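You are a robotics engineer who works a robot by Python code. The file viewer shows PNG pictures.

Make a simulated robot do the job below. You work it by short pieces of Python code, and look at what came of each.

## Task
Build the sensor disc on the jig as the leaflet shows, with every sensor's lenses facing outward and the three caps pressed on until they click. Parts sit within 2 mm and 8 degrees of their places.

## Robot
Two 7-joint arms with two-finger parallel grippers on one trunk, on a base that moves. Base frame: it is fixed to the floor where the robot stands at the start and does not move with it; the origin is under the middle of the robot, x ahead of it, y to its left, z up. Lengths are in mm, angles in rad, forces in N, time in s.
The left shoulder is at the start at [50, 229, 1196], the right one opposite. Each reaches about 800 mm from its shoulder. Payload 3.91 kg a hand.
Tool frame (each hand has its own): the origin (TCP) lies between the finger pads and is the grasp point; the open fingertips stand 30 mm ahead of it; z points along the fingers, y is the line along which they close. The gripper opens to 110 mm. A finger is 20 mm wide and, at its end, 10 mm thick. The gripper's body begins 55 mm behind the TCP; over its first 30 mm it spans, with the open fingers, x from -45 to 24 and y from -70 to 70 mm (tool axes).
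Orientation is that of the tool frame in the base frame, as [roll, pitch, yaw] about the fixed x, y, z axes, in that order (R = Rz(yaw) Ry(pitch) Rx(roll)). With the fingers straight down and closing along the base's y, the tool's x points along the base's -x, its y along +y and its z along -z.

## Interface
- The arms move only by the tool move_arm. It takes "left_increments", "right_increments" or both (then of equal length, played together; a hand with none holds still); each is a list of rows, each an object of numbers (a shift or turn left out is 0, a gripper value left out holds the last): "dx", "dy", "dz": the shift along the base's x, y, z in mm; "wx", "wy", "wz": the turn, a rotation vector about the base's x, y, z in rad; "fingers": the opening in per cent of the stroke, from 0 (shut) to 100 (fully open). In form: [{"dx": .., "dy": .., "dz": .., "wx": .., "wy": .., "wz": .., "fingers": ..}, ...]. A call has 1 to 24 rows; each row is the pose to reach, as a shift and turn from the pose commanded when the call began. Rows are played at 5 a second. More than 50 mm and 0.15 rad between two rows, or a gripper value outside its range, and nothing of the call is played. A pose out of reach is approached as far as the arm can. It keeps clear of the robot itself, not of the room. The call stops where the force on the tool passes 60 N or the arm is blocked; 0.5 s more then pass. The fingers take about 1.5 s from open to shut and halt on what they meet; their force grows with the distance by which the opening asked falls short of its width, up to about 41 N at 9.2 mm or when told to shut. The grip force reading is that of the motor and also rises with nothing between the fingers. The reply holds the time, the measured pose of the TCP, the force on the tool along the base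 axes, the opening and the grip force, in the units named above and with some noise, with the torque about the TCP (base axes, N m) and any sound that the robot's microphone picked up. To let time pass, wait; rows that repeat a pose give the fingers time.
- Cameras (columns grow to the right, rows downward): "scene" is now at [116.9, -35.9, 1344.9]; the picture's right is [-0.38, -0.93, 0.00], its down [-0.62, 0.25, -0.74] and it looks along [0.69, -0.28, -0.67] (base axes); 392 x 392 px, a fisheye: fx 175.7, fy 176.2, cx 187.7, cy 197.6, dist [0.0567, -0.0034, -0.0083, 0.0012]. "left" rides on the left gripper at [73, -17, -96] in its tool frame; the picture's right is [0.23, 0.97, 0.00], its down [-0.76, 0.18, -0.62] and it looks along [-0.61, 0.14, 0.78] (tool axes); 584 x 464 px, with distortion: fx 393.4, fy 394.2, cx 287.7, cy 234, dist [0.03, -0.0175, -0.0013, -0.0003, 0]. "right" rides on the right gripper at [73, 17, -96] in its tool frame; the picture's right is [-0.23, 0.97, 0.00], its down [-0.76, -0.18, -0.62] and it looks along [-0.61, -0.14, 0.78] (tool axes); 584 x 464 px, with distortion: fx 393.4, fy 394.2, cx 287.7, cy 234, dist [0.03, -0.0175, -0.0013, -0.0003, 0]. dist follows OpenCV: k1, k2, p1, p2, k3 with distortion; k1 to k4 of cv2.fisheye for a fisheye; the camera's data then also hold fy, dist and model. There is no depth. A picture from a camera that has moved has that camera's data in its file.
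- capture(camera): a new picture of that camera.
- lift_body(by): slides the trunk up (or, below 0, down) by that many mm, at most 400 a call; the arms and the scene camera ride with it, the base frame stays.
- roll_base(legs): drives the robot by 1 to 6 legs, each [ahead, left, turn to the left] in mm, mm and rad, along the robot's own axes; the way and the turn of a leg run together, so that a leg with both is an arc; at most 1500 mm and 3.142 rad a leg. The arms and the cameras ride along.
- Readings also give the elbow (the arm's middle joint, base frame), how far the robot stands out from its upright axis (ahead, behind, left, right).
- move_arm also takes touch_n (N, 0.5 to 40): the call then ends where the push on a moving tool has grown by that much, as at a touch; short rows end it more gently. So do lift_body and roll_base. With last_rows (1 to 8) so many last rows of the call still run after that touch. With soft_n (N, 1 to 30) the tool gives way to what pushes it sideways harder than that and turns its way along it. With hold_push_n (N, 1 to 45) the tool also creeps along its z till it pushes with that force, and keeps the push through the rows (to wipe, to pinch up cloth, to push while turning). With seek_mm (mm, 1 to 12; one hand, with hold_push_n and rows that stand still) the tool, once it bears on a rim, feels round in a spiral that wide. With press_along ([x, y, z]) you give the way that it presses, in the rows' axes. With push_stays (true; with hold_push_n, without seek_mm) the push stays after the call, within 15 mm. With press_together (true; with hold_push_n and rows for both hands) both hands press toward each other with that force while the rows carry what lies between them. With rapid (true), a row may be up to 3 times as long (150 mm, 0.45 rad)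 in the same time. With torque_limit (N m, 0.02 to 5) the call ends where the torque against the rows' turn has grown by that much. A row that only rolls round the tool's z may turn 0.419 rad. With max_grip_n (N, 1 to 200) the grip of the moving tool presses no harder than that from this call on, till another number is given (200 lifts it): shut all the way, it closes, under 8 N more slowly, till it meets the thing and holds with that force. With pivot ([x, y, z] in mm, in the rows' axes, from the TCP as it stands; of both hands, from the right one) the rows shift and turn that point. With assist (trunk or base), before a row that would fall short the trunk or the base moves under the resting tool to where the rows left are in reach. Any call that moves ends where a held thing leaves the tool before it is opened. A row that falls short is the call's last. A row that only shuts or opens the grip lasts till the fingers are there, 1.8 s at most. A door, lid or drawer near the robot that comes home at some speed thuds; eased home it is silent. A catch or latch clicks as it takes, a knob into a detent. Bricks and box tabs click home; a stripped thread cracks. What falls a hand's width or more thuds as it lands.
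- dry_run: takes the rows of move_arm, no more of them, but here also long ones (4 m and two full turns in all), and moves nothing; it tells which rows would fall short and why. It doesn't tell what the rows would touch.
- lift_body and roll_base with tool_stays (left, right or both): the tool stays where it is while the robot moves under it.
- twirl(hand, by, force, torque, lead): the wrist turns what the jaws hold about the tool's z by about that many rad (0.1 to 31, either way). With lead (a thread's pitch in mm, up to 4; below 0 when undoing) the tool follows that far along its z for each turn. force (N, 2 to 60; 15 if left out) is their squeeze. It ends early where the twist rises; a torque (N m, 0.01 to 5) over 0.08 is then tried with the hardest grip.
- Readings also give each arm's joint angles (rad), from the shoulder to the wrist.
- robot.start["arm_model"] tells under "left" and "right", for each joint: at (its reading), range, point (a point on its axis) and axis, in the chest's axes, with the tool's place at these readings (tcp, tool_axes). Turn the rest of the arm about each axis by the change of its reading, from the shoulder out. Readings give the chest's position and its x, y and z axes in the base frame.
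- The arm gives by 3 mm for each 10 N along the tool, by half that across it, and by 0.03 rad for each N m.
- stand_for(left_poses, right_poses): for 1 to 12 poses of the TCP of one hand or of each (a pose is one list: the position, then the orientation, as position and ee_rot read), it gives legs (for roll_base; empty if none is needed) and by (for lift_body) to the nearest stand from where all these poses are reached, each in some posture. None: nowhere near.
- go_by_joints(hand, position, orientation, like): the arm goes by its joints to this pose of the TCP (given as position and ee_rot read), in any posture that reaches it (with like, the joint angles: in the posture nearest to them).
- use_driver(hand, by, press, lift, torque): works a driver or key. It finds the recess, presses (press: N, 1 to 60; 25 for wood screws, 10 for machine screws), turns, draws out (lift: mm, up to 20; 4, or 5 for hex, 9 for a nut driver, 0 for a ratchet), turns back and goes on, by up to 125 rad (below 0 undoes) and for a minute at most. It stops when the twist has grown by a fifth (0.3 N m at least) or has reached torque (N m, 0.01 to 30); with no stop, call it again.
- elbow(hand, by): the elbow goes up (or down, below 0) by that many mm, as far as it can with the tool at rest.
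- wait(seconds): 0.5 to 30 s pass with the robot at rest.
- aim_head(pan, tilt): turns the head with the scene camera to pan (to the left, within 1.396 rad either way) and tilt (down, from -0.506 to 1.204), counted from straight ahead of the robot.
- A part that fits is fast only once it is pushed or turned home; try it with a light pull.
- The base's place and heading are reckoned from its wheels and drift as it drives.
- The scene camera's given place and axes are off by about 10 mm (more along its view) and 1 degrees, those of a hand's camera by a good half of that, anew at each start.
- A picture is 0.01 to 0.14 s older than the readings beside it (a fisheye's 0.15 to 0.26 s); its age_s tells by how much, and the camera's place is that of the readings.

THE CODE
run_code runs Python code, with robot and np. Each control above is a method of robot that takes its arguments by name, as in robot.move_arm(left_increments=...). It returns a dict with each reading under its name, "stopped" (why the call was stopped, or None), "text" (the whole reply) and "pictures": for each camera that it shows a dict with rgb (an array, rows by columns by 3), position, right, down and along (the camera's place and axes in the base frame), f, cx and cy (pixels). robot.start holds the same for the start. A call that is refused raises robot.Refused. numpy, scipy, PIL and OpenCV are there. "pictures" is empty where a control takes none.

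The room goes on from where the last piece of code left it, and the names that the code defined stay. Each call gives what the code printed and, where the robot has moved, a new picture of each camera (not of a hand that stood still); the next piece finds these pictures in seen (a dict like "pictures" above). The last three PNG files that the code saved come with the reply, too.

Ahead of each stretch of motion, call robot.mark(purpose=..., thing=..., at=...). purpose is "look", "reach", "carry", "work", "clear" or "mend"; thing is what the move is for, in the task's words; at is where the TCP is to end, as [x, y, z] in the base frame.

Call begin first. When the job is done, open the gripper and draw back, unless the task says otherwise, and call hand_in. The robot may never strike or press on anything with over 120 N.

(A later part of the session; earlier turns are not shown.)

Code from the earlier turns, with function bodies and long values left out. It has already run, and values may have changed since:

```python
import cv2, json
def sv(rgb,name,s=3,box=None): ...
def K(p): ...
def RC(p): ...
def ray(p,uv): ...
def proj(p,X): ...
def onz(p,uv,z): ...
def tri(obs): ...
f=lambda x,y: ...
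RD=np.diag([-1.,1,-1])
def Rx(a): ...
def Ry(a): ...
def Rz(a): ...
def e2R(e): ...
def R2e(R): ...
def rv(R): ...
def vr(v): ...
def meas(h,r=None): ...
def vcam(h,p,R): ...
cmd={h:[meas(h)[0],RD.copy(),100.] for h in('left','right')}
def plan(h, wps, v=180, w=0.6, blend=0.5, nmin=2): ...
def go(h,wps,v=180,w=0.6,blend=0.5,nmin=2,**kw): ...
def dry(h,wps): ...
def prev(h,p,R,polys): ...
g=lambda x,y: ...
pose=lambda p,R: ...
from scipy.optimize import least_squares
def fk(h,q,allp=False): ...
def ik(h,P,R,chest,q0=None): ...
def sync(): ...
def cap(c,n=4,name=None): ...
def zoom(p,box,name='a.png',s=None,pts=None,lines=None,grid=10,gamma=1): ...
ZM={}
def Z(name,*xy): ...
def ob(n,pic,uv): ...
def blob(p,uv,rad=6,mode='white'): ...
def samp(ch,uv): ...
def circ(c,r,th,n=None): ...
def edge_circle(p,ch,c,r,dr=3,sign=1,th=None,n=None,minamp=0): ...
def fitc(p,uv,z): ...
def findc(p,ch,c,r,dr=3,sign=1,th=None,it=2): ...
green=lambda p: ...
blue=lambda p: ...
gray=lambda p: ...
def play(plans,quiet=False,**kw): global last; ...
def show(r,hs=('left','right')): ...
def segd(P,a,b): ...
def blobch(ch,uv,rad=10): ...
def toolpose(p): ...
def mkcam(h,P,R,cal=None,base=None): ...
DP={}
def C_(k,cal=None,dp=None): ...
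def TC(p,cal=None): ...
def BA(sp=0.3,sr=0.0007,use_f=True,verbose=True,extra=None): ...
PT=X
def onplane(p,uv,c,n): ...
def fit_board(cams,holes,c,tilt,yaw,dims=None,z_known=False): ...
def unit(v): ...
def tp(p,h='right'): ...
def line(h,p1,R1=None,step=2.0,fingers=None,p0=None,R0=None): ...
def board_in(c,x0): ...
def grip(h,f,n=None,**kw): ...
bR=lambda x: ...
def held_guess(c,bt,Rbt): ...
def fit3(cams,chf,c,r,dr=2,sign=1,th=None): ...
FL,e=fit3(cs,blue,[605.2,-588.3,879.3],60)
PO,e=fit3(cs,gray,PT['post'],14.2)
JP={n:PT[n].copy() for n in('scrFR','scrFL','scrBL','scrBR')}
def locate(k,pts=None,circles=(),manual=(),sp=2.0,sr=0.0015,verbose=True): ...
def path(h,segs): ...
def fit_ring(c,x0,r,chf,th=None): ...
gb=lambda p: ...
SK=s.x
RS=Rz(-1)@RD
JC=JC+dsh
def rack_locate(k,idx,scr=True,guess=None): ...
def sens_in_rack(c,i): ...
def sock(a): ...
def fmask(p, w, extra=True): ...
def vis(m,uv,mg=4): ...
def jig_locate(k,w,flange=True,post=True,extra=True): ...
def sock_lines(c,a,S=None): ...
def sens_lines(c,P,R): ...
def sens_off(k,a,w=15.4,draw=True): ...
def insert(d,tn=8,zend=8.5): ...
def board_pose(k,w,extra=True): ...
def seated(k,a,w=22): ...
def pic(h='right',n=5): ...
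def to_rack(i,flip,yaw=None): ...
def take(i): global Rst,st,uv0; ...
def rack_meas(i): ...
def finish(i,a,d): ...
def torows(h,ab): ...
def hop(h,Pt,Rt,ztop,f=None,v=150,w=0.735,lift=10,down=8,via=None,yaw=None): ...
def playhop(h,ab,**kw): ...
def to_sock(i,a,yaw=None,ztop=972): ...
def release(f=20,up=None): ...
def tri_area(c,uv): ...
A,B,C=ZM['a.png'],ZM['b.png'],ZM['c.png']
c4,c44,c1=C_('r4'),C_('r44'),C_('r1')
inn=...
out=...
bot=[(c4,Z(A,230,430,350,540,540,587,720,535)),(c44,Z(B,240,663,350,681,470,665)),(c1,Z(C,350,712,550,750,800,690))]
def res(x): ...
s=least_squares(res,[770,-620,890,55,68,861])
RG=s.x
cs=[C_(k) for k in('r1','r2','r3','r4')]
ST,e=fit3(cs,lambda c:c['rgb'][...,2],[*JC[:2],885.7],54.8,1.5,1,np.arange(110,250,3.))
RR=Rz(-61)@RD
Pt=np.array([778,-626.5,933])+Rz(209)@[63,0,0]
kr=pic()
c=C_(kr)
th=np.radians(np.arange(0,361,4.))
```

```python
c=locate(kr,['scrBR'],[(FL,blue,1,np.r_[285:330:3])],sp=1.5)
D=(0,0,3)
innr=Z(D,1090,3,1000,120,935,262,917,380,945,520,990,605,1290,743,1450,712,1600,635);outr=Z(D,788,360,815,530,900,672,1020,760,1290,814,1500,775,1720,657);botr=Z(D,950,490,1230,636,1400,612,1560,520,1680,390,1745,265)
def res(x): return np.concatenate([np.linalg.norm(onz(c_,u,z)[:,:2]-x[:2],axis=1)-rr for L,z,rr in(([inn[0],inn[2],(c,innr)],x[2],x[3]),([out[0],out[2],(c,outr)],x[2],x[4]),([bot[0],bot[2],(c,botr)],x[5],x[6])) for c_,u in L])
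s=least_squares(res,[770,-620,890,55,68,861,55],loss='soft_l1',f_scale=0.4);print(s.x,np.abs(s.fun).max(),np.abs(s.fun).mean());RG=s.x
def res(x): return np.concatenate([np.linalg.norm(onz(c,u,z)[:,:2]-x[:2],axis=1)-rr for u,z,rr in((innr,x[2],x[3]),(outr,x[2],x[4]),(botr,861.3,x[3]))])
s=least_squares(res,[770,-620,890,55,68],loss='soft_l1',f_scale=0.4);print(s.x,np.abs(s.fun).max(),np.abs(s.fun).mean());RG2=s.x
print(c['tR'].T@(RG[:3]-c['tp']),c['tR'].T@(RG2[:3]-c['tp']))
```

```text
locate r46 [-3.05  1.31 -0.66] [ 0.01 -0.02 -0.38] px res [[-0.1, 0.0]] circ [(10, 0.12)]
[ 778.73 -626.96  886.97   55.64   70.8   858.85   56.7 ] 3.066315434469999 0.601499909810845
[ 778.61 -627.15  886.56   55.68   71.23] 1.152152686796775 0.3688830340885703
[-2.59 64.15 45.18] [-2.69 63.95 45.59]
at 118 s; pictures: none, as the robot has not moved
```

```python
def topview(c,ctr,z,half=85,s=4,circles=(),gamma=1):
    n=int(2*half*s);g=(np.arange(n)+.5)/s-half;Y,X=np.meshgrid(-g,-g)
    uv=proj(c,np.c_[X.ravel()+ctr[0],Y.ravel()+ctr[1],np.full(n*n,z)]).reshape(n,n,2).astype(np.float32)
    im=cv2.remap((255*(np.clip(c['rgb'],0,255)/255)**gamma).astype(np.uint8),uv[...,0],uv[...,1],cv2.INTER_CUBIC)
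    for cc,r in circles: cv2.circle(im,(int(16*((half-(cc[1]-ctr[1]))*s-.5)),int(16*((half-(cc[0]-ctr[0]))*s-.5))),int(16*r*s),(255,0,0),1,cv2.LINE_AA,4)
    return im
sv(np.vstack([np.hstack([topview(cc,RG2,886.6,s=3.5,circles=[(RG2,55.7),(RG2,71)]) for cc in row]) for row in((c,c4),(c1,c44))]),'a.png',1)
```

```text
at 118 s; pictures: a.png
```

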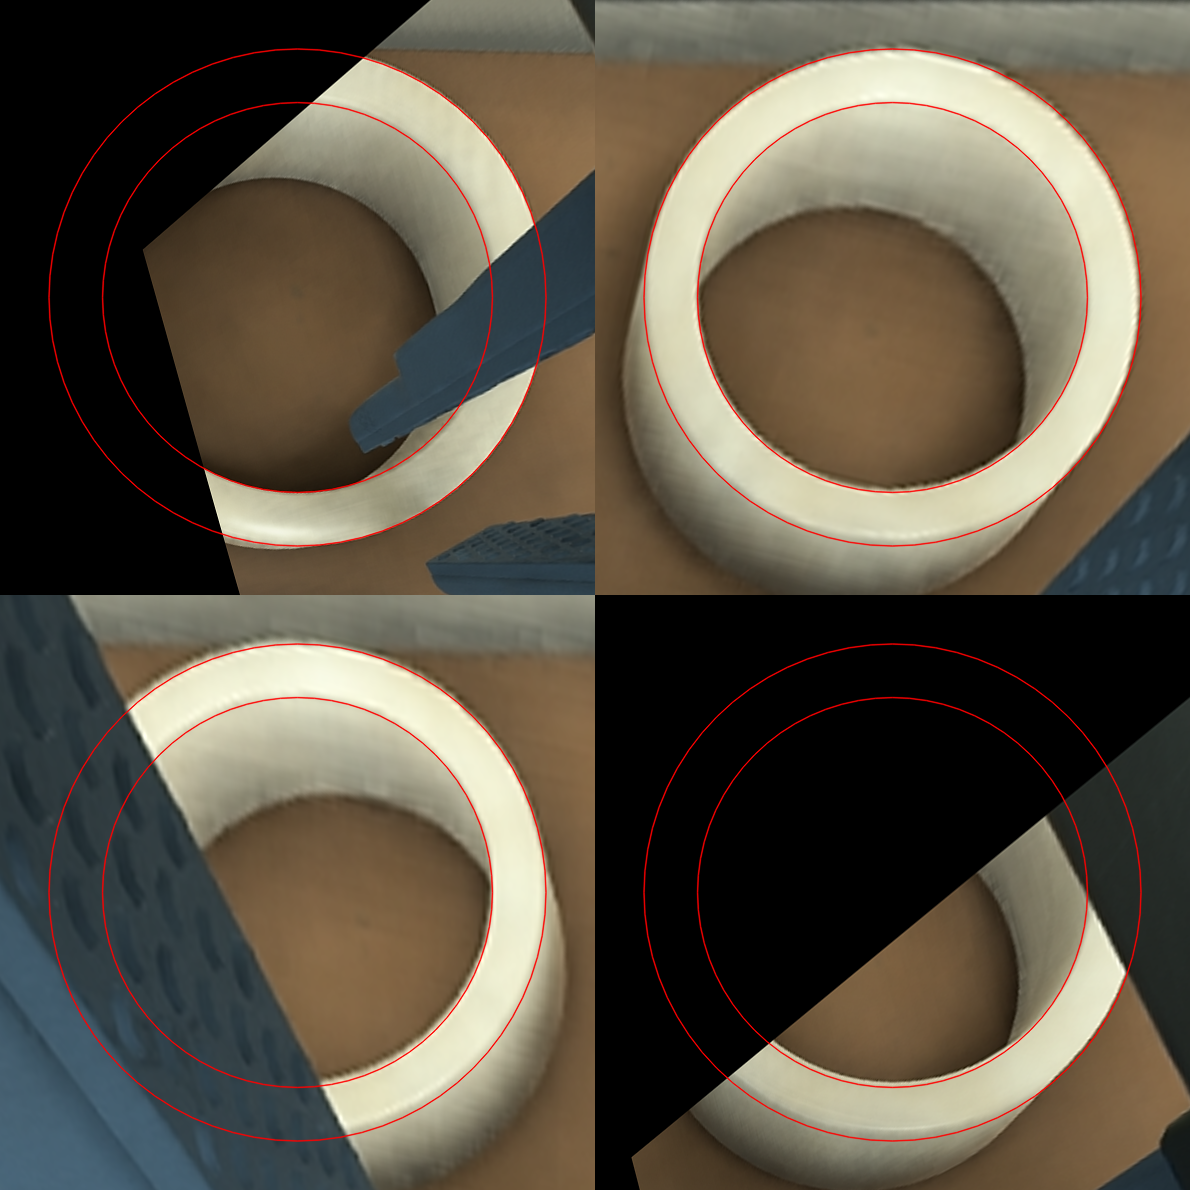

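```python
p0=cmd['right'][0];d=RR@np.array([-2.2,0.6,28.5])
r=play({'right':path('right',[(p0+[d[0],d[1],-10],5),(p0+d,5)])},touch_n=4)
assert not r['stopped']
r=grip('right',0,30)
kr2=pic();c=locate(kr2,['scrBR'],[(FL,blue,1,np.r_[300:330:3])],sp=1.5)
zoom(c,(240,0,584,320),'a.png',gamma=1.3,s=3,grid=20)
```

```text
right t 119.8 p [725.0, -658.3, 903.7] e [3.139, 0.005, 2.078] F [-0.6, 0.7, -0.2] T [-0.02, 0.04, 0.02] w 29.9 g 0.1 
   q [1.534, 0.756, -1.843, 1.372, -1.543, 1.274, -1.463] chest [189.7, -378.3, 1194.9]
   right joints allow a turn about the tool's z of : [4.363, -1.396]
right t 120.8 p [724.9, -658.3, 903.5] e [3.139, 0.005, 2.078] F [-0.2, 0.7, 0.4] T [0.02, 0.02, -0.04] w 15.6 g 23.9 
   q [1.534, 0.756, -1.843, 1.372, -1.543, 1.274, -1.463] chest [189.6, -378.3, 1194.9]
   left_mean force : [-0.05, 0.05, 0.26]
   right_mean force : [-0.09, 0.09, 0.23]
   right joints allow a turn about the tool's z of : [4.363, -1.396]
locate r47 [-2.81  1.53 -1.68] [ 0.02 -0.02 -0.11] px res [[-0.1, -0.1]] circ [(5, 0.07)]
at 121 s; pictures: scene, right, a.png
```

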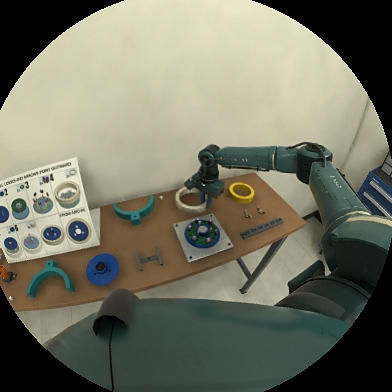

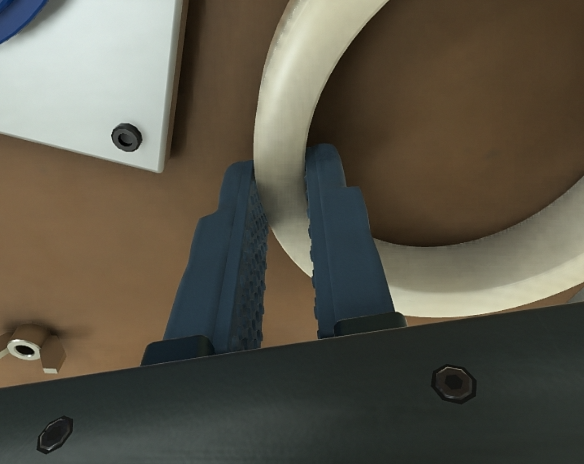

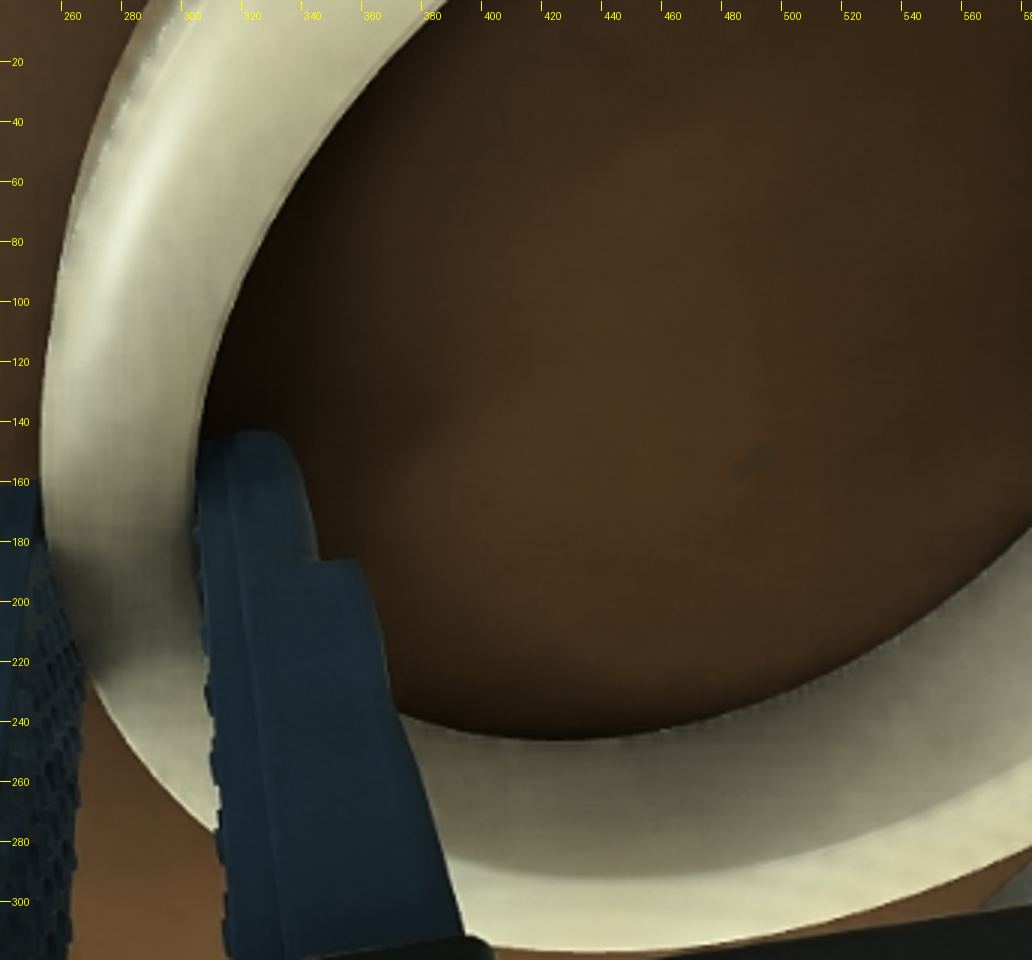

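```python
rt=np.array([0,63.2,42.0])
Pt=np.r_[FL[:2],914]-RR@rt;print(Pt)
robot.mark(purpose='carry',thing='cream ring',at=[float(Pt[0]),float(Pt[1]),923])
r=playhop('right',hop('right',Pt,RR,982,lift=16,v=130))
kr3=pic();c=C_(kr3)
zoom(c,(0,0,584,340),'a.png',gamma=1.0,s=3,grid=20)
```

```text
[ 548.75 -618.38  956.  ]
right t 124.2 p [549.5, -615.9, 954.0] e [-3.139, 0.003, 2.077] F [-0.5, 0.0, -1.3] T [-0.06, 0.08, 0.02] w 15.5 g 24.1 
   q [1.677, 1.077, -1.868, 2.197, -1.653, 1.381, -0.958] chest [189.1, -378.9, 1193.2]
   right joints allow a turn about the tool's z of : [3.84, -1.92]
at 124 s; pictures: scene, right, a.png
```

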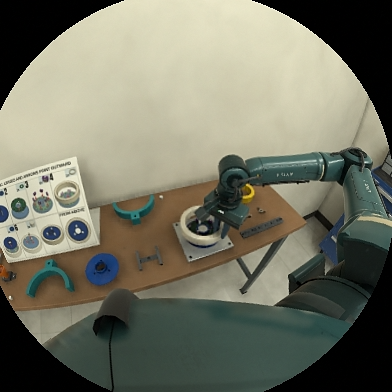

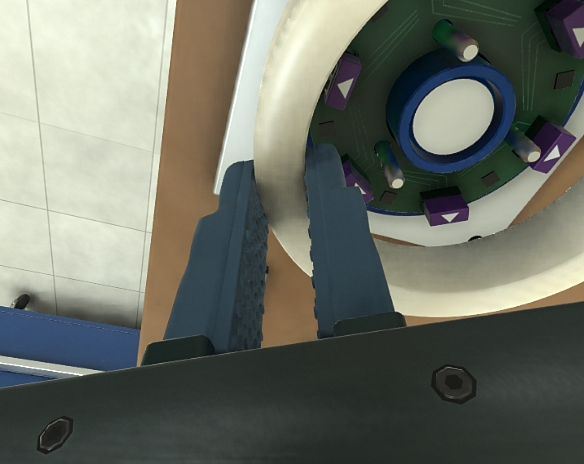

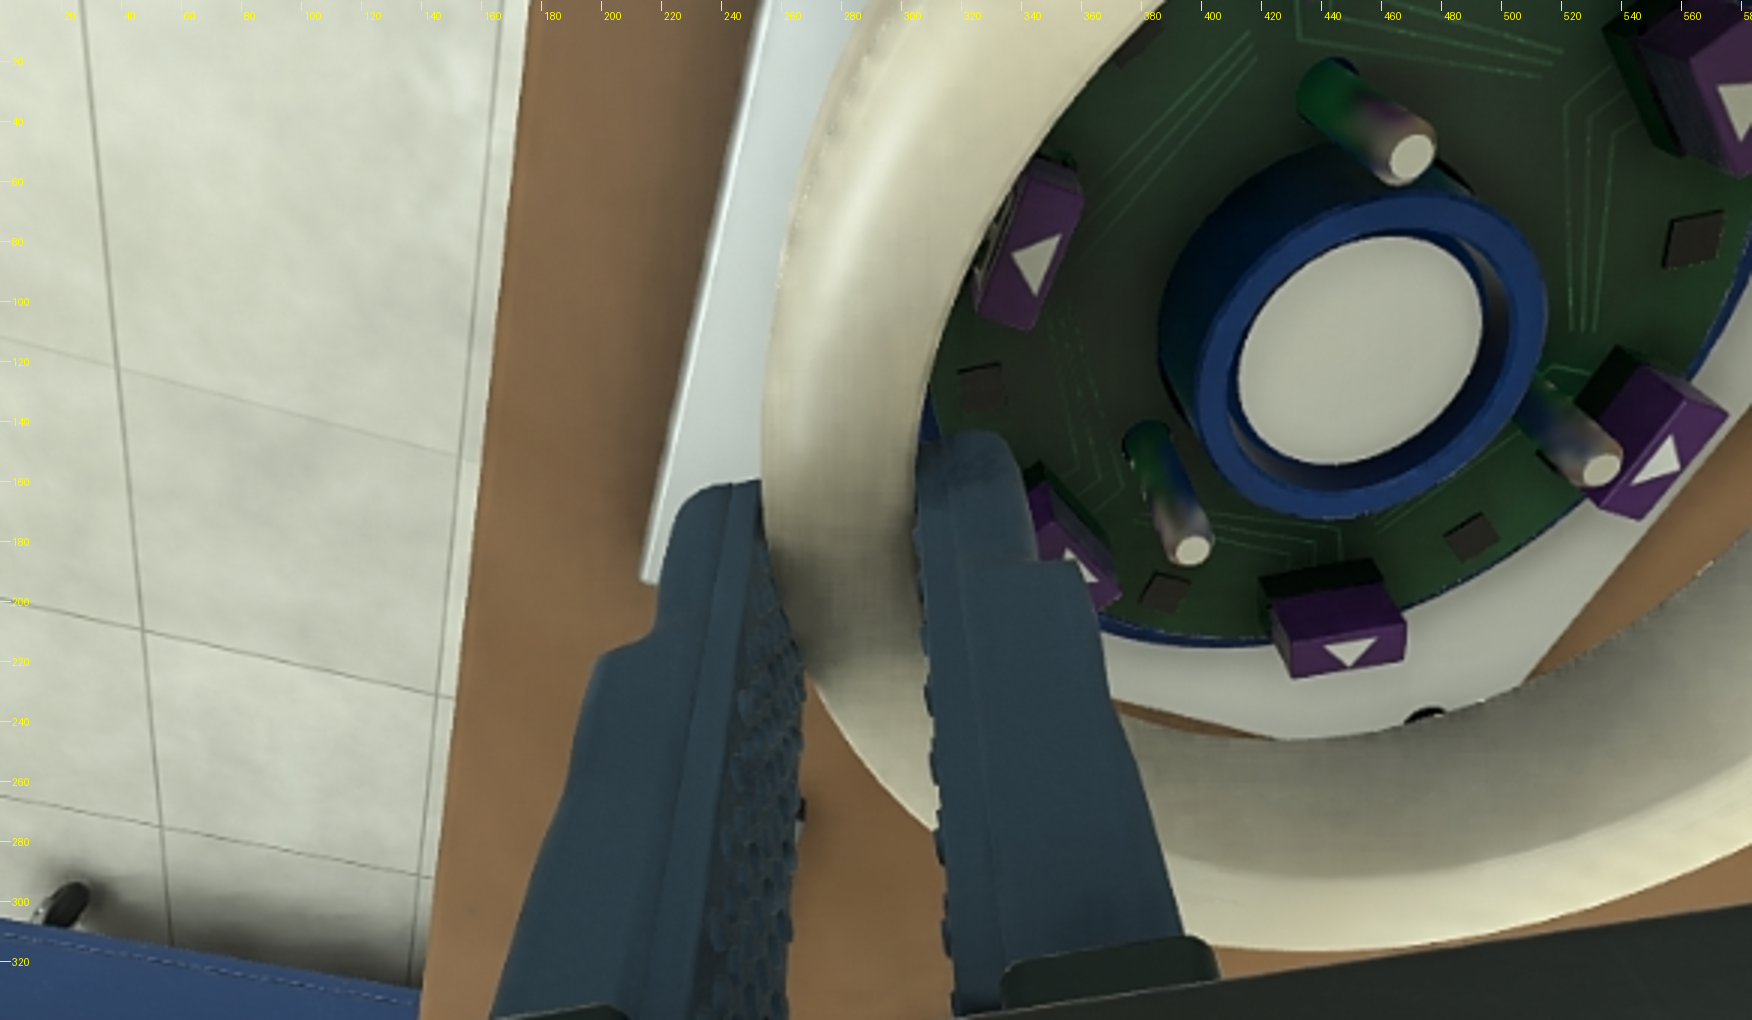

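```python
PIN=[PT[n].copy() for n in('pinB','pinL','pinR')]
def pin_locate(k,uvs=None,guess=None):
    c=C_(k,None,guess if guess is not None else np.array([-1.5,1.7,-0.5,0,0,0]))
    man=[(X,blob(c,blob(c,proj(c,X) if uvs is None else uvs[i],11),11)) for i,X in enumerate(PIN)]
    c=locate(k,[],[(PO,gray,1,np.r_[0:360:10])],manual=man,verbose=False)
    man=[(X,proj(c,findc(c,gray(c),X,2.05,0.9,1,np.r_[0:360:15])[0])) for X in PIN]
    return locate(k,[],[(PO,gray,1,np.r_[0:360:10])],manual=man)
c=pin_locate(kr3,Z(D,1602,468,1412,157,1191,548))
for a_ in(180,300,0): print(a_,Rz(a_+SK[3]).T@(onz(c,blob(c,proj(c,sock(a_)+[0,0,12]),14),SK[2]+12)-sock(a_))+[0.72,0,0])
def ring_fit(c,x0,free_r=False):
    x=np.array(x0,float) # bottom centre, tilt, r, h
    ch=c['rgb'][...,2].astype(float)
    for it in range(3):
        n=vr([x[3],x[4],0])[:,2];dr=2.5 if it==0 else 1.2
        E=[(edge_circle(c,ch,x[:3]+n*x[6],x[5],dr,-1,np.r_[140:192:3],n=x[3:5],minamp=.5),1),(edge_circle(c,ch,x[:3],x[5],dr,-1,np.r_[275:370:3],n=x[3:5],minamp=.3),0),(edge_circle(c,ch,x[:3]+n*x[6],x[5],dr,-1,np.r_[280:335:3],n=x[3:5],minamp=.3),1)]
        s=least_squares(lambda x:np.concatenate([np.linalg.norm(onplane(c,e,x[:3]+vr([x[3],x[4],0])[:,2]*x[6]*t,vr([x[3],x[4],0])[:,2])-x[:3]-vr([x[3],x[4],0])[:,2]*x[6]*t,axis=1)-x[5] for e,t in E]+[(x[3:5]-x0[3:5])/0.01,[(x[2]-x0[2])*(10 if free_r else .3),(x[5]-x0[5])*(.01 if free_r else 10),(x[6]-x0[6])*(.01 if free_r else 10)]]),x,loss='cauchy',f_scale=0.3,x_scale=[1,1,1,.02,.02,1,1]);x=s.x
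    print('ring',x[:3],np.degrees(x[3:5]),x[5:],[len(e) for e,t in E],np.median(np.abs(s.fun)),'tool',c['tR'].T@(x[:3]-c['tp']));return x
cg=C_(kr2);xr=ring_fit(cg,np.r_[(cg['tp']+cg['tR']@rt)[:2],861.3,0,0,55.7,26],True)
rt2=cg['tR'].T@(xr[:3]-cg['tp'])
xr3=ring_fit(c,np.r_[c['tp']+c['tR']@rt2,0,0,xr[5:]]);print(c['tp']+c['tR']@rt2,FL,ST,np.degrees(rv(c['tR']@cg['tR'].T)))
```

```text
locate r48 [-0.55  0.75 -0.45] [-0.42  0.03  0.04] px res [[-0.5, -0.7], [0.0, -0.7], [0.1, -0.0]] circ [(36, 0.05)]
180 [-0.41  0.14 12.  ]
300 [-0.12 -0.98 12.  ]
0 [-0.68 -0.83 12.  ]
ring [ 777.61 -627.15  861.3 ] [ 0.23 -0.01] [55.45 27.02] [14, 26, 19] 0.07165194511587458 tool [ 0.18 62.57 41.76]
ring [ 604.05 -586.49  911.8 ] [0.04 0.18] [55.45 27.02] [14, 16, 19] 0.05314856027371562 tool [ 0.14 62.54 42.  ]
[ 604.06 -586.44  912.03] [ 604.03 -587.74  881.3    59.7 ] [ 604.19 -587.83  885.53   54.82] [-0.21  0.24 -0.04]
at 124 s; pictures: none, as the robot has not moved
```

```python
BC=np.array([604.12,-587.8])
p0=cmd['right'][0];d=np.r_[BC-xr3[:2],888.3-xr3[2]]
r=play({'right':path('right',[(p0+[d[0],d[1],-5],5),(p0+d,4)])},touch_n=3)
k=pic();c=pin_locate(k,guess=DP[kr3]);xr4=ring_fit(c,np.r_[c['tp']+c['tR']@rt2,0,0,xr[5:]]);print(xr4[:2]-BC)
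```

```text
right t 126.0 p [549.9, -618.3, 930.4] e [-3.137, 0.003, 2.077] F [0.3, -0.6, -0.4] T [-0.01, 0.06, 0.0] w 15.5 g 24.4 
   q [1.623, 1.072, -1.892, 2.178, -1.712, 1.337, -0.958] chest [189.2, -378.9, 1193.2]
   right joints allow a turn about the tool's z of : [3.84, -1.92]
locate r49 [ 0.3   2.67 -0.75] [-0.48 -0.22  0.06] px res [[-0.5, -0.9], [-0.1, -1.3], [0.1, -0.2]] circ [(36, 0.06)]
ring [ 604.39 -588.92  887.6 ] [-0.07  0.01] [55.45 27.01] [14, 7, 19] 0.07238019885959801 tool [-0.41 62.52 42.61]
[ 0.27 -1.12]
at 126 s; pictures: scene, right
```

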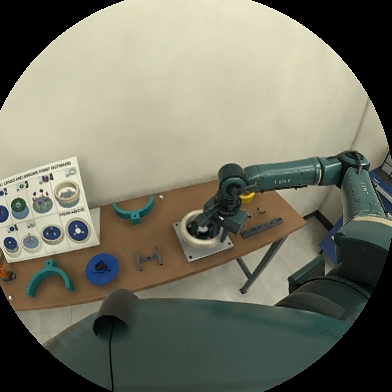

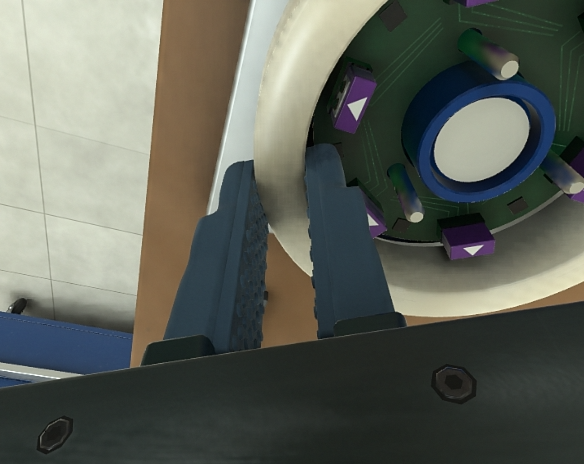

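```python
pr=c['tp']+c['tR']@rt2;print(pr)
p0=cmd['right'][0];d=np.r_[BC-pr[:2],879.3-pr[2]]
r=play({'right':path('right',[(p0+[d[0],d[1],-1.2],1.5),(p0+d,1.2)])},touch_n=4)
k=pic();c=pin_locate(k,guess=DP['r49']);pr=c['tp']+c['tR']@rt2;print(pr,pr[:2]-BC);xr4=ring_fit(c,np.r_[pr,0,0,xr[5:]])
```

```text
[ 604.15 -588.37  888.45]
right t 128.1 p [550.5, -618.0, 925.9] e [3.139, 0.004, 2.08] F [-0.1, -0.1, 0.4] T [0.1, 0.0, -0.03] w 15.5 g 23.9 
   q [1.609, 1.068, -1.895, 2.176, -1.73, 1.323, -0.953] chest [189.0, -378.8, 1193.1]
STOP stopped in row 8 (right hand): the force on the tool changed by as much as was asked; the commanded pose now lies on the row's line, as far along as the tool got
   right joints allow a turn about the tool's z of : [4.014, -1.92]
   stopped in row 8 (right hand) : the force on the tool changed by as much as was asked; the commanded pose now lies on the row's line, as far along as the tool got
locate r50 [-1.14  0.87 -0.6 ] [-0.5  -0.21 -0.13] px res [[-1.9, -0.3], [-0.0, -1.0], [0.0, -0.4]] circ [(36, 0.06)]
[ 604.08 -587.16  883.94] [-0.04  0.64]
ring [ 607.93 -591.49  876.7 ] [-2.2  -4.42] [55.45 27.01] [15, 15, 19] 0.1458871919777316 tool [-5.43 63.8  49.03]
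at 128 s; pictures: scene, right
```

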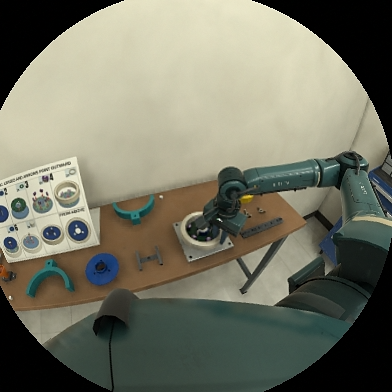

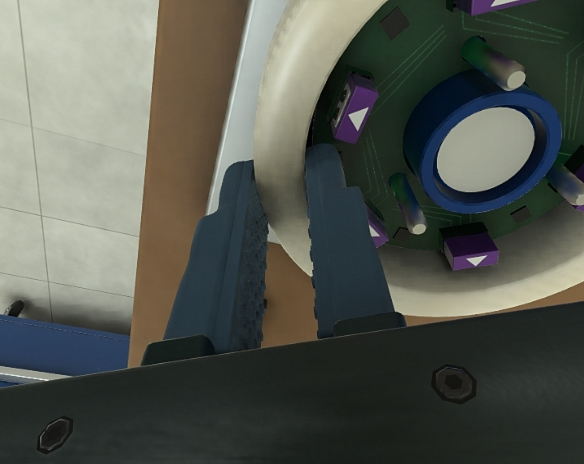

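```python
ims=[]
for k,az in(('r17',180),('r35b',0),('r29b',60),('r12',150),('r13',270),('r3',140)):
    c_=C_(k);row=[]
    for rr in(59.8,54.85):
        zz=np.linspace(894,874,400);tt=np.radians(az+np.linspace(-8,8,110))
        X=np.stack(np.broadcast_arrays(BC[0]+rr*np.cos(tt)[None,:],BC[1]+rr*np.sin(tt)[None,:],zz[:,None]),-1)
        uv=proj(c_,X.reshape(-1,3)).reshape(400,110,2).astype(np.float32)
        im=cv2.remap((255*(np.clip(c_['rgb']*1.5,0,255)/255)**.8).astype(np.uint8),uv[...,0],uv[...,1],cv2.INTER_CUBIC)
        for z in range(876,894,2): y=int((894-z)*20);cv2.line(im,(0,y),(10,y),(255,255,0));cv2.putText(im,str(z),(12,y+4),0,0.35,(255,255,0))
        row.append(im)
    ims.append(np.vstack(row))
sv(np.hstack(ims),'a.png',1.5)
r=robot.wait(seconds=0.5);last=r;show(r,['right'])
```

```text
right t 128.6 p [550.5, -618.0, 925.8] e [3.139, 0.004, 2.08] F [-0.2, -0.2, 0.7] T [0.03, -0.06, 0.03] w 15.5 g 23.7 
   q [1.609, 1.068, -1.895, 2.176, -1.73, 1.323, -0.953] chest [189.0, -378.8, 1193.2]
   left_mean force : [0.08, 0.52, -0.03]
   right_mean force : [0.01, -0.64, 0.14]
at 129 s; pictures: scene, a.png
```

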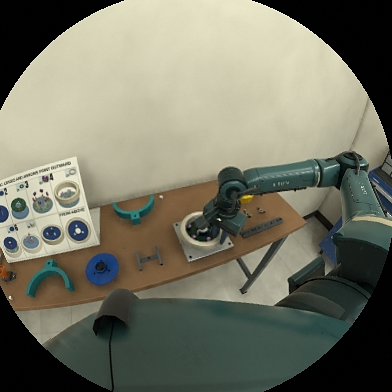

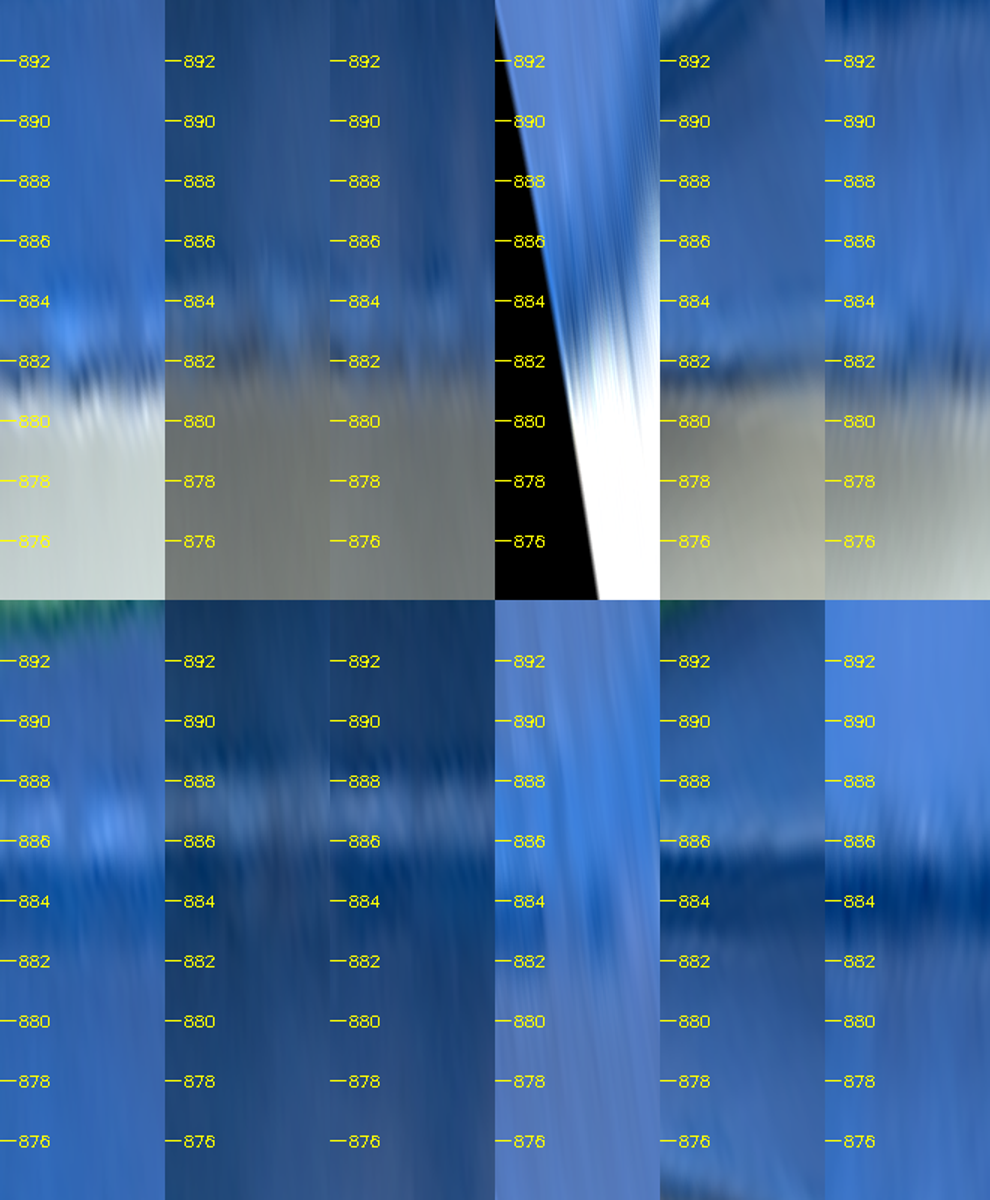

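```python
c5=C_('r5')
for z in(874,876,878): print(z,findc(c5,blue(c5),[585,-249,z],55,4,1,np.r_[235:350:3])[:3],onz(c5,[blobch(-blue(c5),(500,27),14),blobch(-blue(c5),(541,107),10)],z))
robot.mark(purpose='clear',thing='cream ring',at=[565,-590,985])
r=grip('right',20)
p0=cmd['right'][0]
ab=path('right',[(p0+[0,0,6],6),(p0+[0,0,20],14)]);sv_=cmd['right'][:];cmd['right'][0]=p0+[0,0,20]
ab+=plan('right',[(p0+[3,3,45],Rz(-55)@RD,35),([575,-580,1000],Rz(-42)@RD,50)],v=130);cmd['right']=sv_
r=play({'right':ab})
k=pic();c=pin_locate(k);kring=k
sv(topview(c,BC,910.3,s=6,circles=[(BC,55.45),(BC,71)]),'a.png',1)
```

```text
874 (array([ 584.53, -247.61,  874.  ]), 55.83996166016692, 0.06787688635196432) [[ 570.94 -271.23  874.  ]
 [ 612.31 -248.51  874.  ]]
876 (array([ 583.8 , -249.17,  876.  ]), 54.83554526240986, 0.048576376036212565) [[ 570.35 -272.09  876.  ]
 [ 611.3  -249.6   876.  ]]
878 (array([ 583.09, -250.65,  878.  ]), 53.907068605865796, 0.04698684520088747) [[ 569.77 -272.95  878.  ]
 [ 610.29 -250.69  878.  ]]
right t 129.2 p [550.5, -618.0, 925.9] e [3.139, 0.004, 2.08] F [-0.3, -0.7, 0.4] T [-0.03, 0.03, 0.02] w 22.6 g 0.0 
   q [1.609, 1.068, -1.895, 2.178, -1.73, 1.323, -0.953] chest [189.0, -378.8, 1193.2]
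   left_mean force : [-0.03, 0.02, 0.02]
   right_mean force : [0.15, 0.23, -0.31]
   right joints allow a turn about the tool's z of : [4.014, -1.92]
right t 130.8 p [574.4, -578.2, 1000.2] e [-3.139, -0.002, 2.41] F [0.4, -0.7, 0.8] T [0.03, 0.01, 0.0] w 54.6 g 0.0 
   q [1.728, 0.935, -1.761, 2.114, -1.52, 1.47, -1.243] chest [189.1, -378.8, 1193.2]
   right joints allow a turn about the tool's z of : [4.189, -1.745]
locate r51 [-0.97  1.34 -0.9 ] [-0.32  0.13 -0.06] px res [[-0.1, -0.5], [0.6, -0.8], [0.3, -0.1]] circ [(36, 0.08)]
at 131 s; pictures: scene, right, a.png
```

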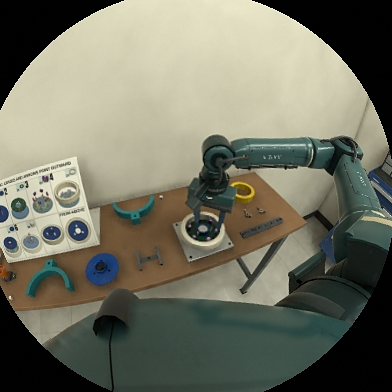

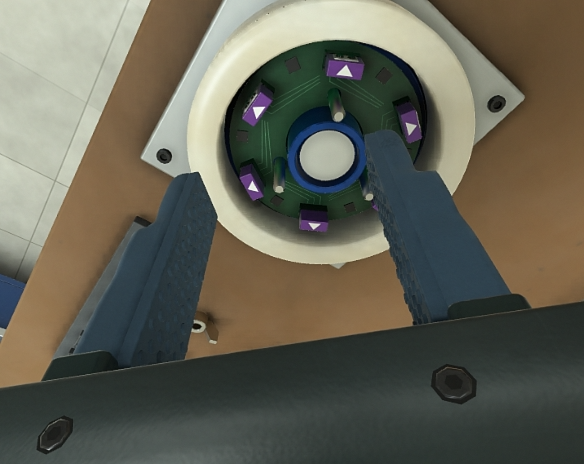

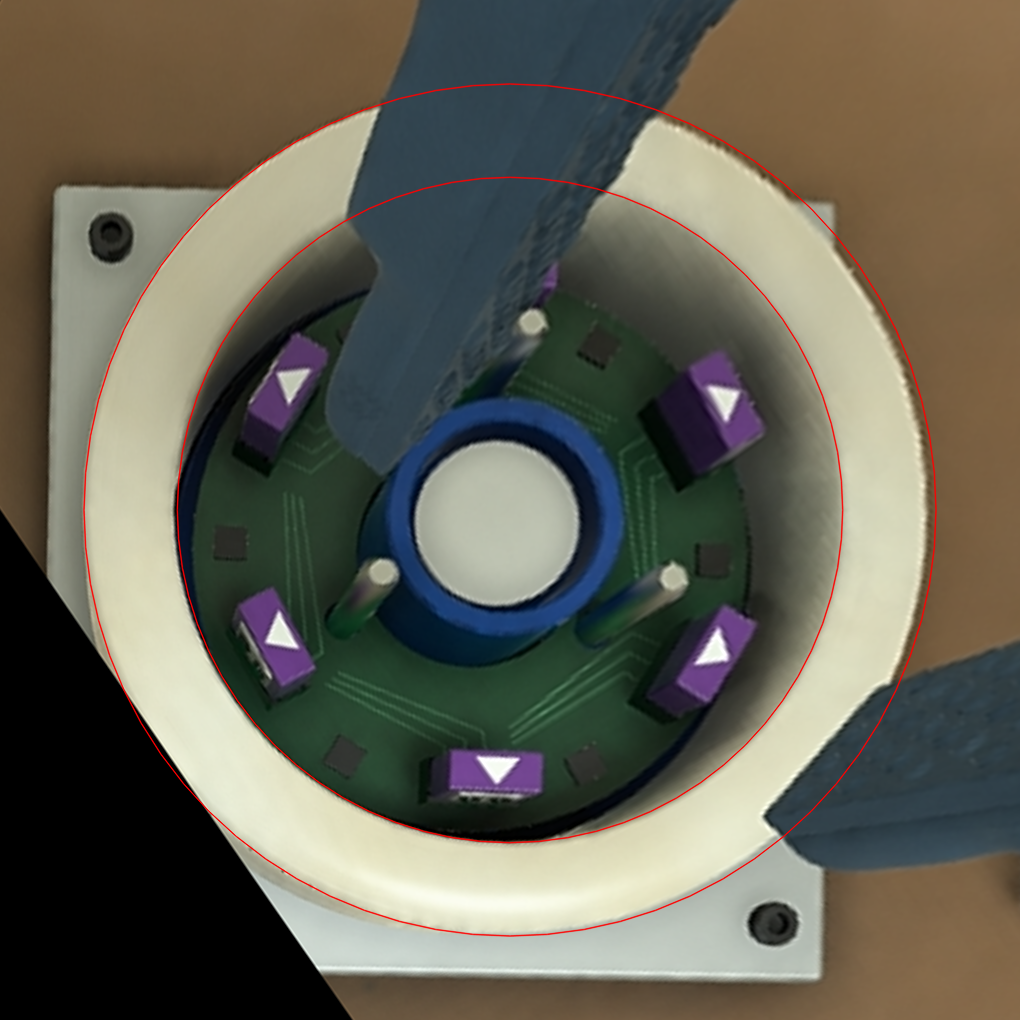

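```python
views={180:['r19','r39','r40b','r48','r49',kring],120:['r24b',kring],60:['r29b',kring],0:['r35b','r44','r45b','r48'],240:['r40b','r44','r45b',kring],300:['r45b','r48','r49',kring]}
for a_,ks in views.items():
    o=[(C_(k),blob(C_(k),blob(C_(k),proj(C_(k),sock(a_)+[0,0,12]),12),12)) for k in ks]
    X,e=tri(o);print(a_,Rz(a_+SK[3]).T@(X-sock(a_))+[0.72,0,0],e,'| last view at 12:',Rz(a_+SK[3]).T@(onz(*o[-1],SK[2]+12)-sock(a_))+[0.72,0,0])
c=C_(kring)
for z in(909,910,911): print(z,findc(c,gray(c),[*BC,z],55.45,2,-1,np.r_[70:215:3])[:3])
print('hub',fit3([C_(k) for k in('r2','r4','r12','r39','r44','r48')],lambda c:c['rgb'][...,2],[*BC,907.5],16,1,-1))
```

```text
180 [-0.43  0.02 11.66] [0.56, 0.4, 0.5, 0.2, 0.19, 0.25] | last view at 12: [-0.44  0.16 12.  ]
120 [-0.43 -0.55 11.02] [0.37, 0.37] | last view at 12: [-0.43 -0.67 12.  ]
60 [-0.05  0.21 13.03] [1.05, 1.05] | last view at 12: [-0.55 -1.23 12.  ]
0 [-0.2  -0.45 11.77] [0.75, 0.4, 0.65, 0.51] | last view at 12: [-0.68 -0.83 12.  ]
240 [-0.11 -0.27 11.03] [0.33, 0.36, 0.31, 0.27] | last view at 12: [-0.16 -0.72 12.  ]
300 [ 0.55 -0.73 11.16] [0.08, 0.03, 0.05, 0.03] | last view at 12: [-0.09 -0.84 12.  ]
909 (array([ 604.77, -587.96,  909.  ]), 56.05090740150468, 0.05200944603763702)
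910 (array([ 604.36, -587.58,  910.  ]), 55.72269314109488, 0.06317888737700628)
911 (array([ 603.98, -587.24,  911.  ]), 55.42526256147635, 0.05793577907815006)
hub (array([ 603.93, -587.8 ,  907.61,   16.28]), 0.21425212837256424)
at 131 s; pictures: none, as the robot has not moved
```

```python
Pt=np.array([586.3,-249.2,935])
robot.mark(purpose='reach',thing='blue top disc',at=[586,-249,910])
ab=plan('right',[([584,-300,975],RS,50),(Pt+[0,0,10],RS,50)],v=170)+line('right',Pt,RS,5,50,p0=Pt+[0,0,10],R0=RS)
r=play({'right':ab});kd=pic();c=C_(kd)
zoom(c,(110,0,480,290),'a.png',gamma=.8)
```

```text
right t 133.9 p [586.4, -248.8, 933.9] e [-3.136, -0.006, 3.124] F [-0.2, -0.7, 0.9] T [-0.02, 0.03, -0.02] w 54.6 g 0.1 
   q [1.546, -0.154, -1.763, 1.335, -1.545, 1.388, -1.637] chest [190.2, -379.4, 1191.9]
   right joints allow a turn about the tool's z of : [4.538, -1.222]
at 134 s; pictures: scene, right, a.png
```

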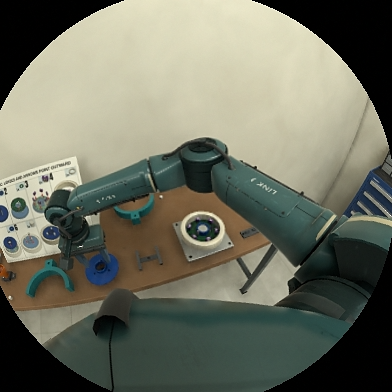

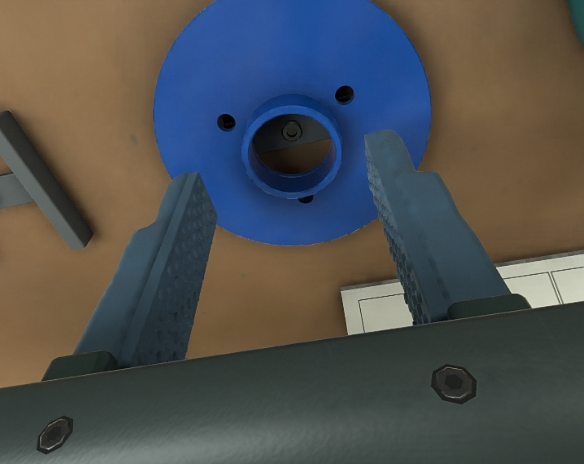

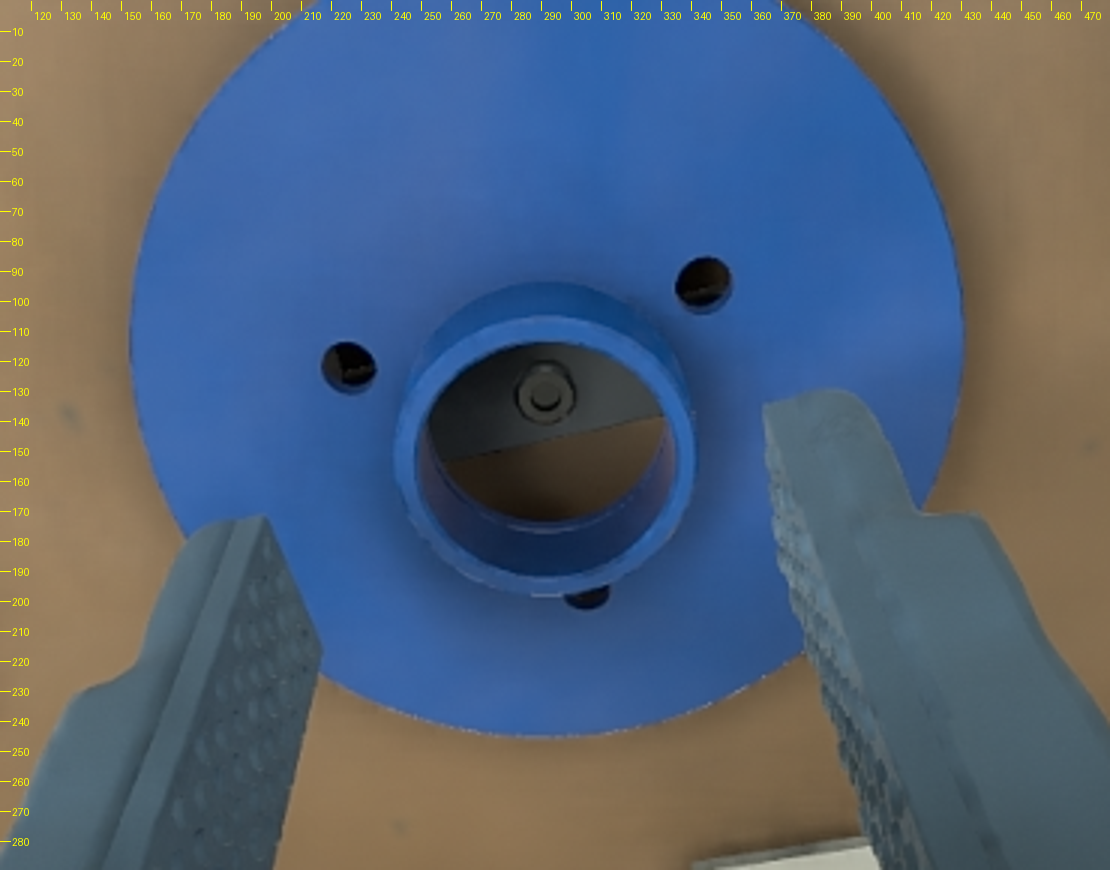

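```python
bch=lambda c:c['rgb'][...,2].astype(float)
def disc_fit(c,x0,w,free_r=False,chf=blue,hs=(120,240),tilt_sd=0.02):
    x=np.array(x0,float);m=fmask(c,w,False) # centre(top face), tilt2, yaw, R, hole r
    for it in range(3):
        R=bR(x);dr=3 if it==0 else 1.2
        th=np.array([t for t in np.arange(0,360,4.) if vis(m,proj(c,circ(x[:3],x[6],np.radians([t]),x[3:5])),4)])
        eo=edge_circle(c,chf(c),x[:3],x[6],dr,1,th,n=x[3:5],minamp=.6);eh=[]
        for a in hs:
            hc=x[:3]+R@Rz(a)@[26.88,0,0]
            if it==0: hc=onplane(c,blobch(-bch(c),proj(c,hc),18),x[:3],R[:,2])[0]
            eh.append((a,edge_circle(c,np.clip(bch(c),0.55*np.median(samp(bch(c),proj(c,circ(hc,5.2,np.arange(12)/1.9)))),255),hc,x[7],1.2,-1,np.r_[0:360:15],n=x[3:5],minamp=.2)))
        def res(x):
            R=bR(x);o=[np.linalg.norm(onplane(c,eo,x[:3]-.3*R[:,2],R[:,2])-x[:3],axis=1)-x[6]]
            for a,e in eh: o.append(np.linalg.norm(onplane(c,e,x[:3],R[:,2])-x[:3]-R@Rz(a)@[26.88,0,0],axis=1)-x[7])
            return np.concatenate(o+[(x[3:5]-x0[3:5])/tilt_sd*.2,[(x[6]-x0[6])*(.01 if free_r else 20),(x[5]-x0[5])*.1,(x[7]-x0[7])*.1]])
        s=least_squares(res,x,loss='cauchy' if it else 'soft_l1',f_scale=0.2,x_scale=[1,1,1,.02,.02,.02,1,1]);x=s.x
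    print('disc',x[:3],np.degrees(x[3:6]),x[6:],len(eo),[len(e) for a,e in eh],round(np.median(np.abs(s.fun)),3),'tool',c['tR'].T@(x[:3]-c['tp']));return x
xd=disc_fit(c,np.r_[onz(c,(290,137),876),0,0,-0.017,54.8,3.5],54.6,True)
A=ZM['a.png'];hub=Z(A,392,450,440,360,548,315,660,358,698,450,650,560,548,596,440,552);hb=Z(A,548,281,470,300,620,302)
print('hub foot r',np.linalg.norm(onz(c,hb,xd[2])-xd[:3],axis=1))
for h_ in(8,10,12,14): print(h_,fitc(c,hub,xd[2]+h_)[0]-[*xd[:2],0])
```

```text
disc [ 586.74 -249.24  876.14] [ 0.22  0.38 -0.87] [54.7   3.66] 50 [24, 24] 0.034 tool [-0.18  2.48 59.13]
hub foot r [19.01 19.25 18.82]
8 [ 2.2  -0.11 19.74]
10 [ 1.23  0.1  19.46]
12 [ 0.26  0.32 19.18]
14 [-0.71  0.53 18.9 ]
at 134 s; pictures: none, as the robot has not moved
```

```python
p0=cmd['right'][0];d=RS@np.array([-0.18-2.6,2.0,59.13-33.3])
r=play({'right':path('right',[(p0+[d[0],d[1],-12],6),(p0+d,5)])},touch_n=4)
assert not r['stopped']
r=grip('right',0,25)
k=pic();c=C_(k);xd2=disc_fit(c,np.r_[c['tp']+c['tR']@[2.6,0,33.3],xd[3:]],38)
dt_=c['tR'].T@(xd2[:3]-c['tp']);Rdt=c['tR'].T@bR(xd2)
```

```text
right t 135.6 p [588.4, -246.1, 909.2] e [-3.136, -0.006, 3.124] F [0.2, 0.2, -1.3] T [0.01, -0.02, 0.01] w 54.6 g 0.2 
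   q [1.501, -0.173, -1.796, 1.295, -1.573, 1.351, -1.651] chest [190.1, -379.4, 1191.9]
   right joints allow a turn about the tool's z of : [4.538, -1.222]
right t 136.8 p [588.4, -246.0, 909.4] e [-3.138, -0.006, 3.122] F [0.1, -0.3, -0.7] T [0.01, -0.01, 0.05] w 37.6 g 21.1 
   q [1.501, -0.173, -1.796, 1.295, -1.573, 1.351, -1.651] chest [190.2, -379.4, 1191.9]
   left_mean force : [0.1, -0.05, -0.04]
   right_mean force : [-0.08, -0.13, -0.06]
   right joints allow a turn about the tool's z of : [4.538, -1.222]
disc [ 586.19 -247.2   875.03] [ 0.26  0.23 -0.91] [54.7   3.67] 51 [24, 24] 0.029 tool [ 1.6   0.06 33.91]
at 137 s; pictures: scene, right
```

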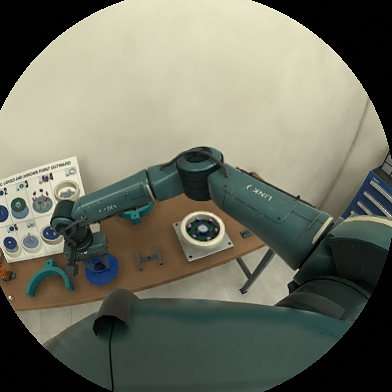

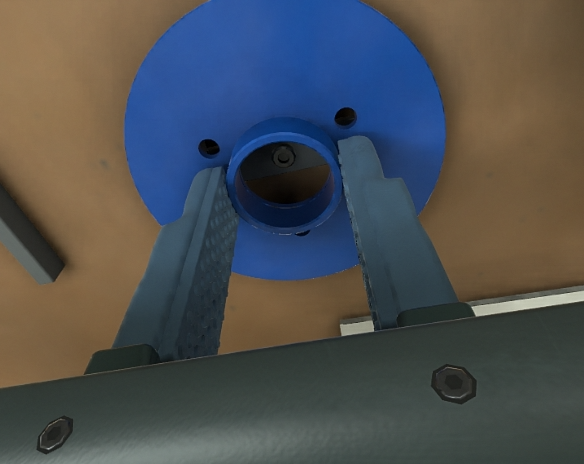

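```python
Rdt=c['tR'].T@Rz(np.degrees(xd2[5]))
Rt=Rz(-1.03)@Rdt.T;Pt=np.r_[BC,925.5]-Rt@dt_
robot.mark(purpose='carry',thing='blue top disc',at=[float(Pt[0]),float(Pt[1]),944.5])
r=playhop('right',hop('right',Pt,Rt,978,lift=12))
k=pic();c=C_(k);c=locate(k,[n for n in JP if vis(fmask(c,37.6,False),proj(c,JP[n]),14) and np.linalg.norm(onz(c,proj(c,JP[n]),910)[:2]-BC)>77],[])
def dguess(c):
    R=c['tR']@Rdt;n=R[:,2];t=np.array([-n[1],n[0]]);return np.r_[c['tp']+c['tR']@dt_,t,rv(vr([*t,0]).T@R)[2],xd[6:]]
x=dguess(c);print(x[:3],np.degrees(x[3:6]))
zoom(c,(110,0,480,290),'a.png',gamma=.8,pts=proj(c,PIN),lines=[proj(c,circ(x[:3],x[6],th,x[3:5]))])
```

```text
right t 140.7 p [604.0, -586.5, 959.9] e [-3.136, -0.008, 3.124] F [0.6, 0.2, 0.2] T [-0.03, 0.01, 0.01] w 37.6 g 21.6 
   q [1.656, 0.895, -1.805, 1.979, -1.585, 1.403, -2.046] chest [189.7, -379.0, 1189.4]
   right joints allow a turn about the tool's z of : [5.061, -0.873]
locate r54 [0. 0. 0.] [0. 0. 0.] px res [] circ []
[ 601.58 -588.3   926.07] [ 0.05  0.12 -0.99]
at 141 s; pictures: scene, right, a.png
```

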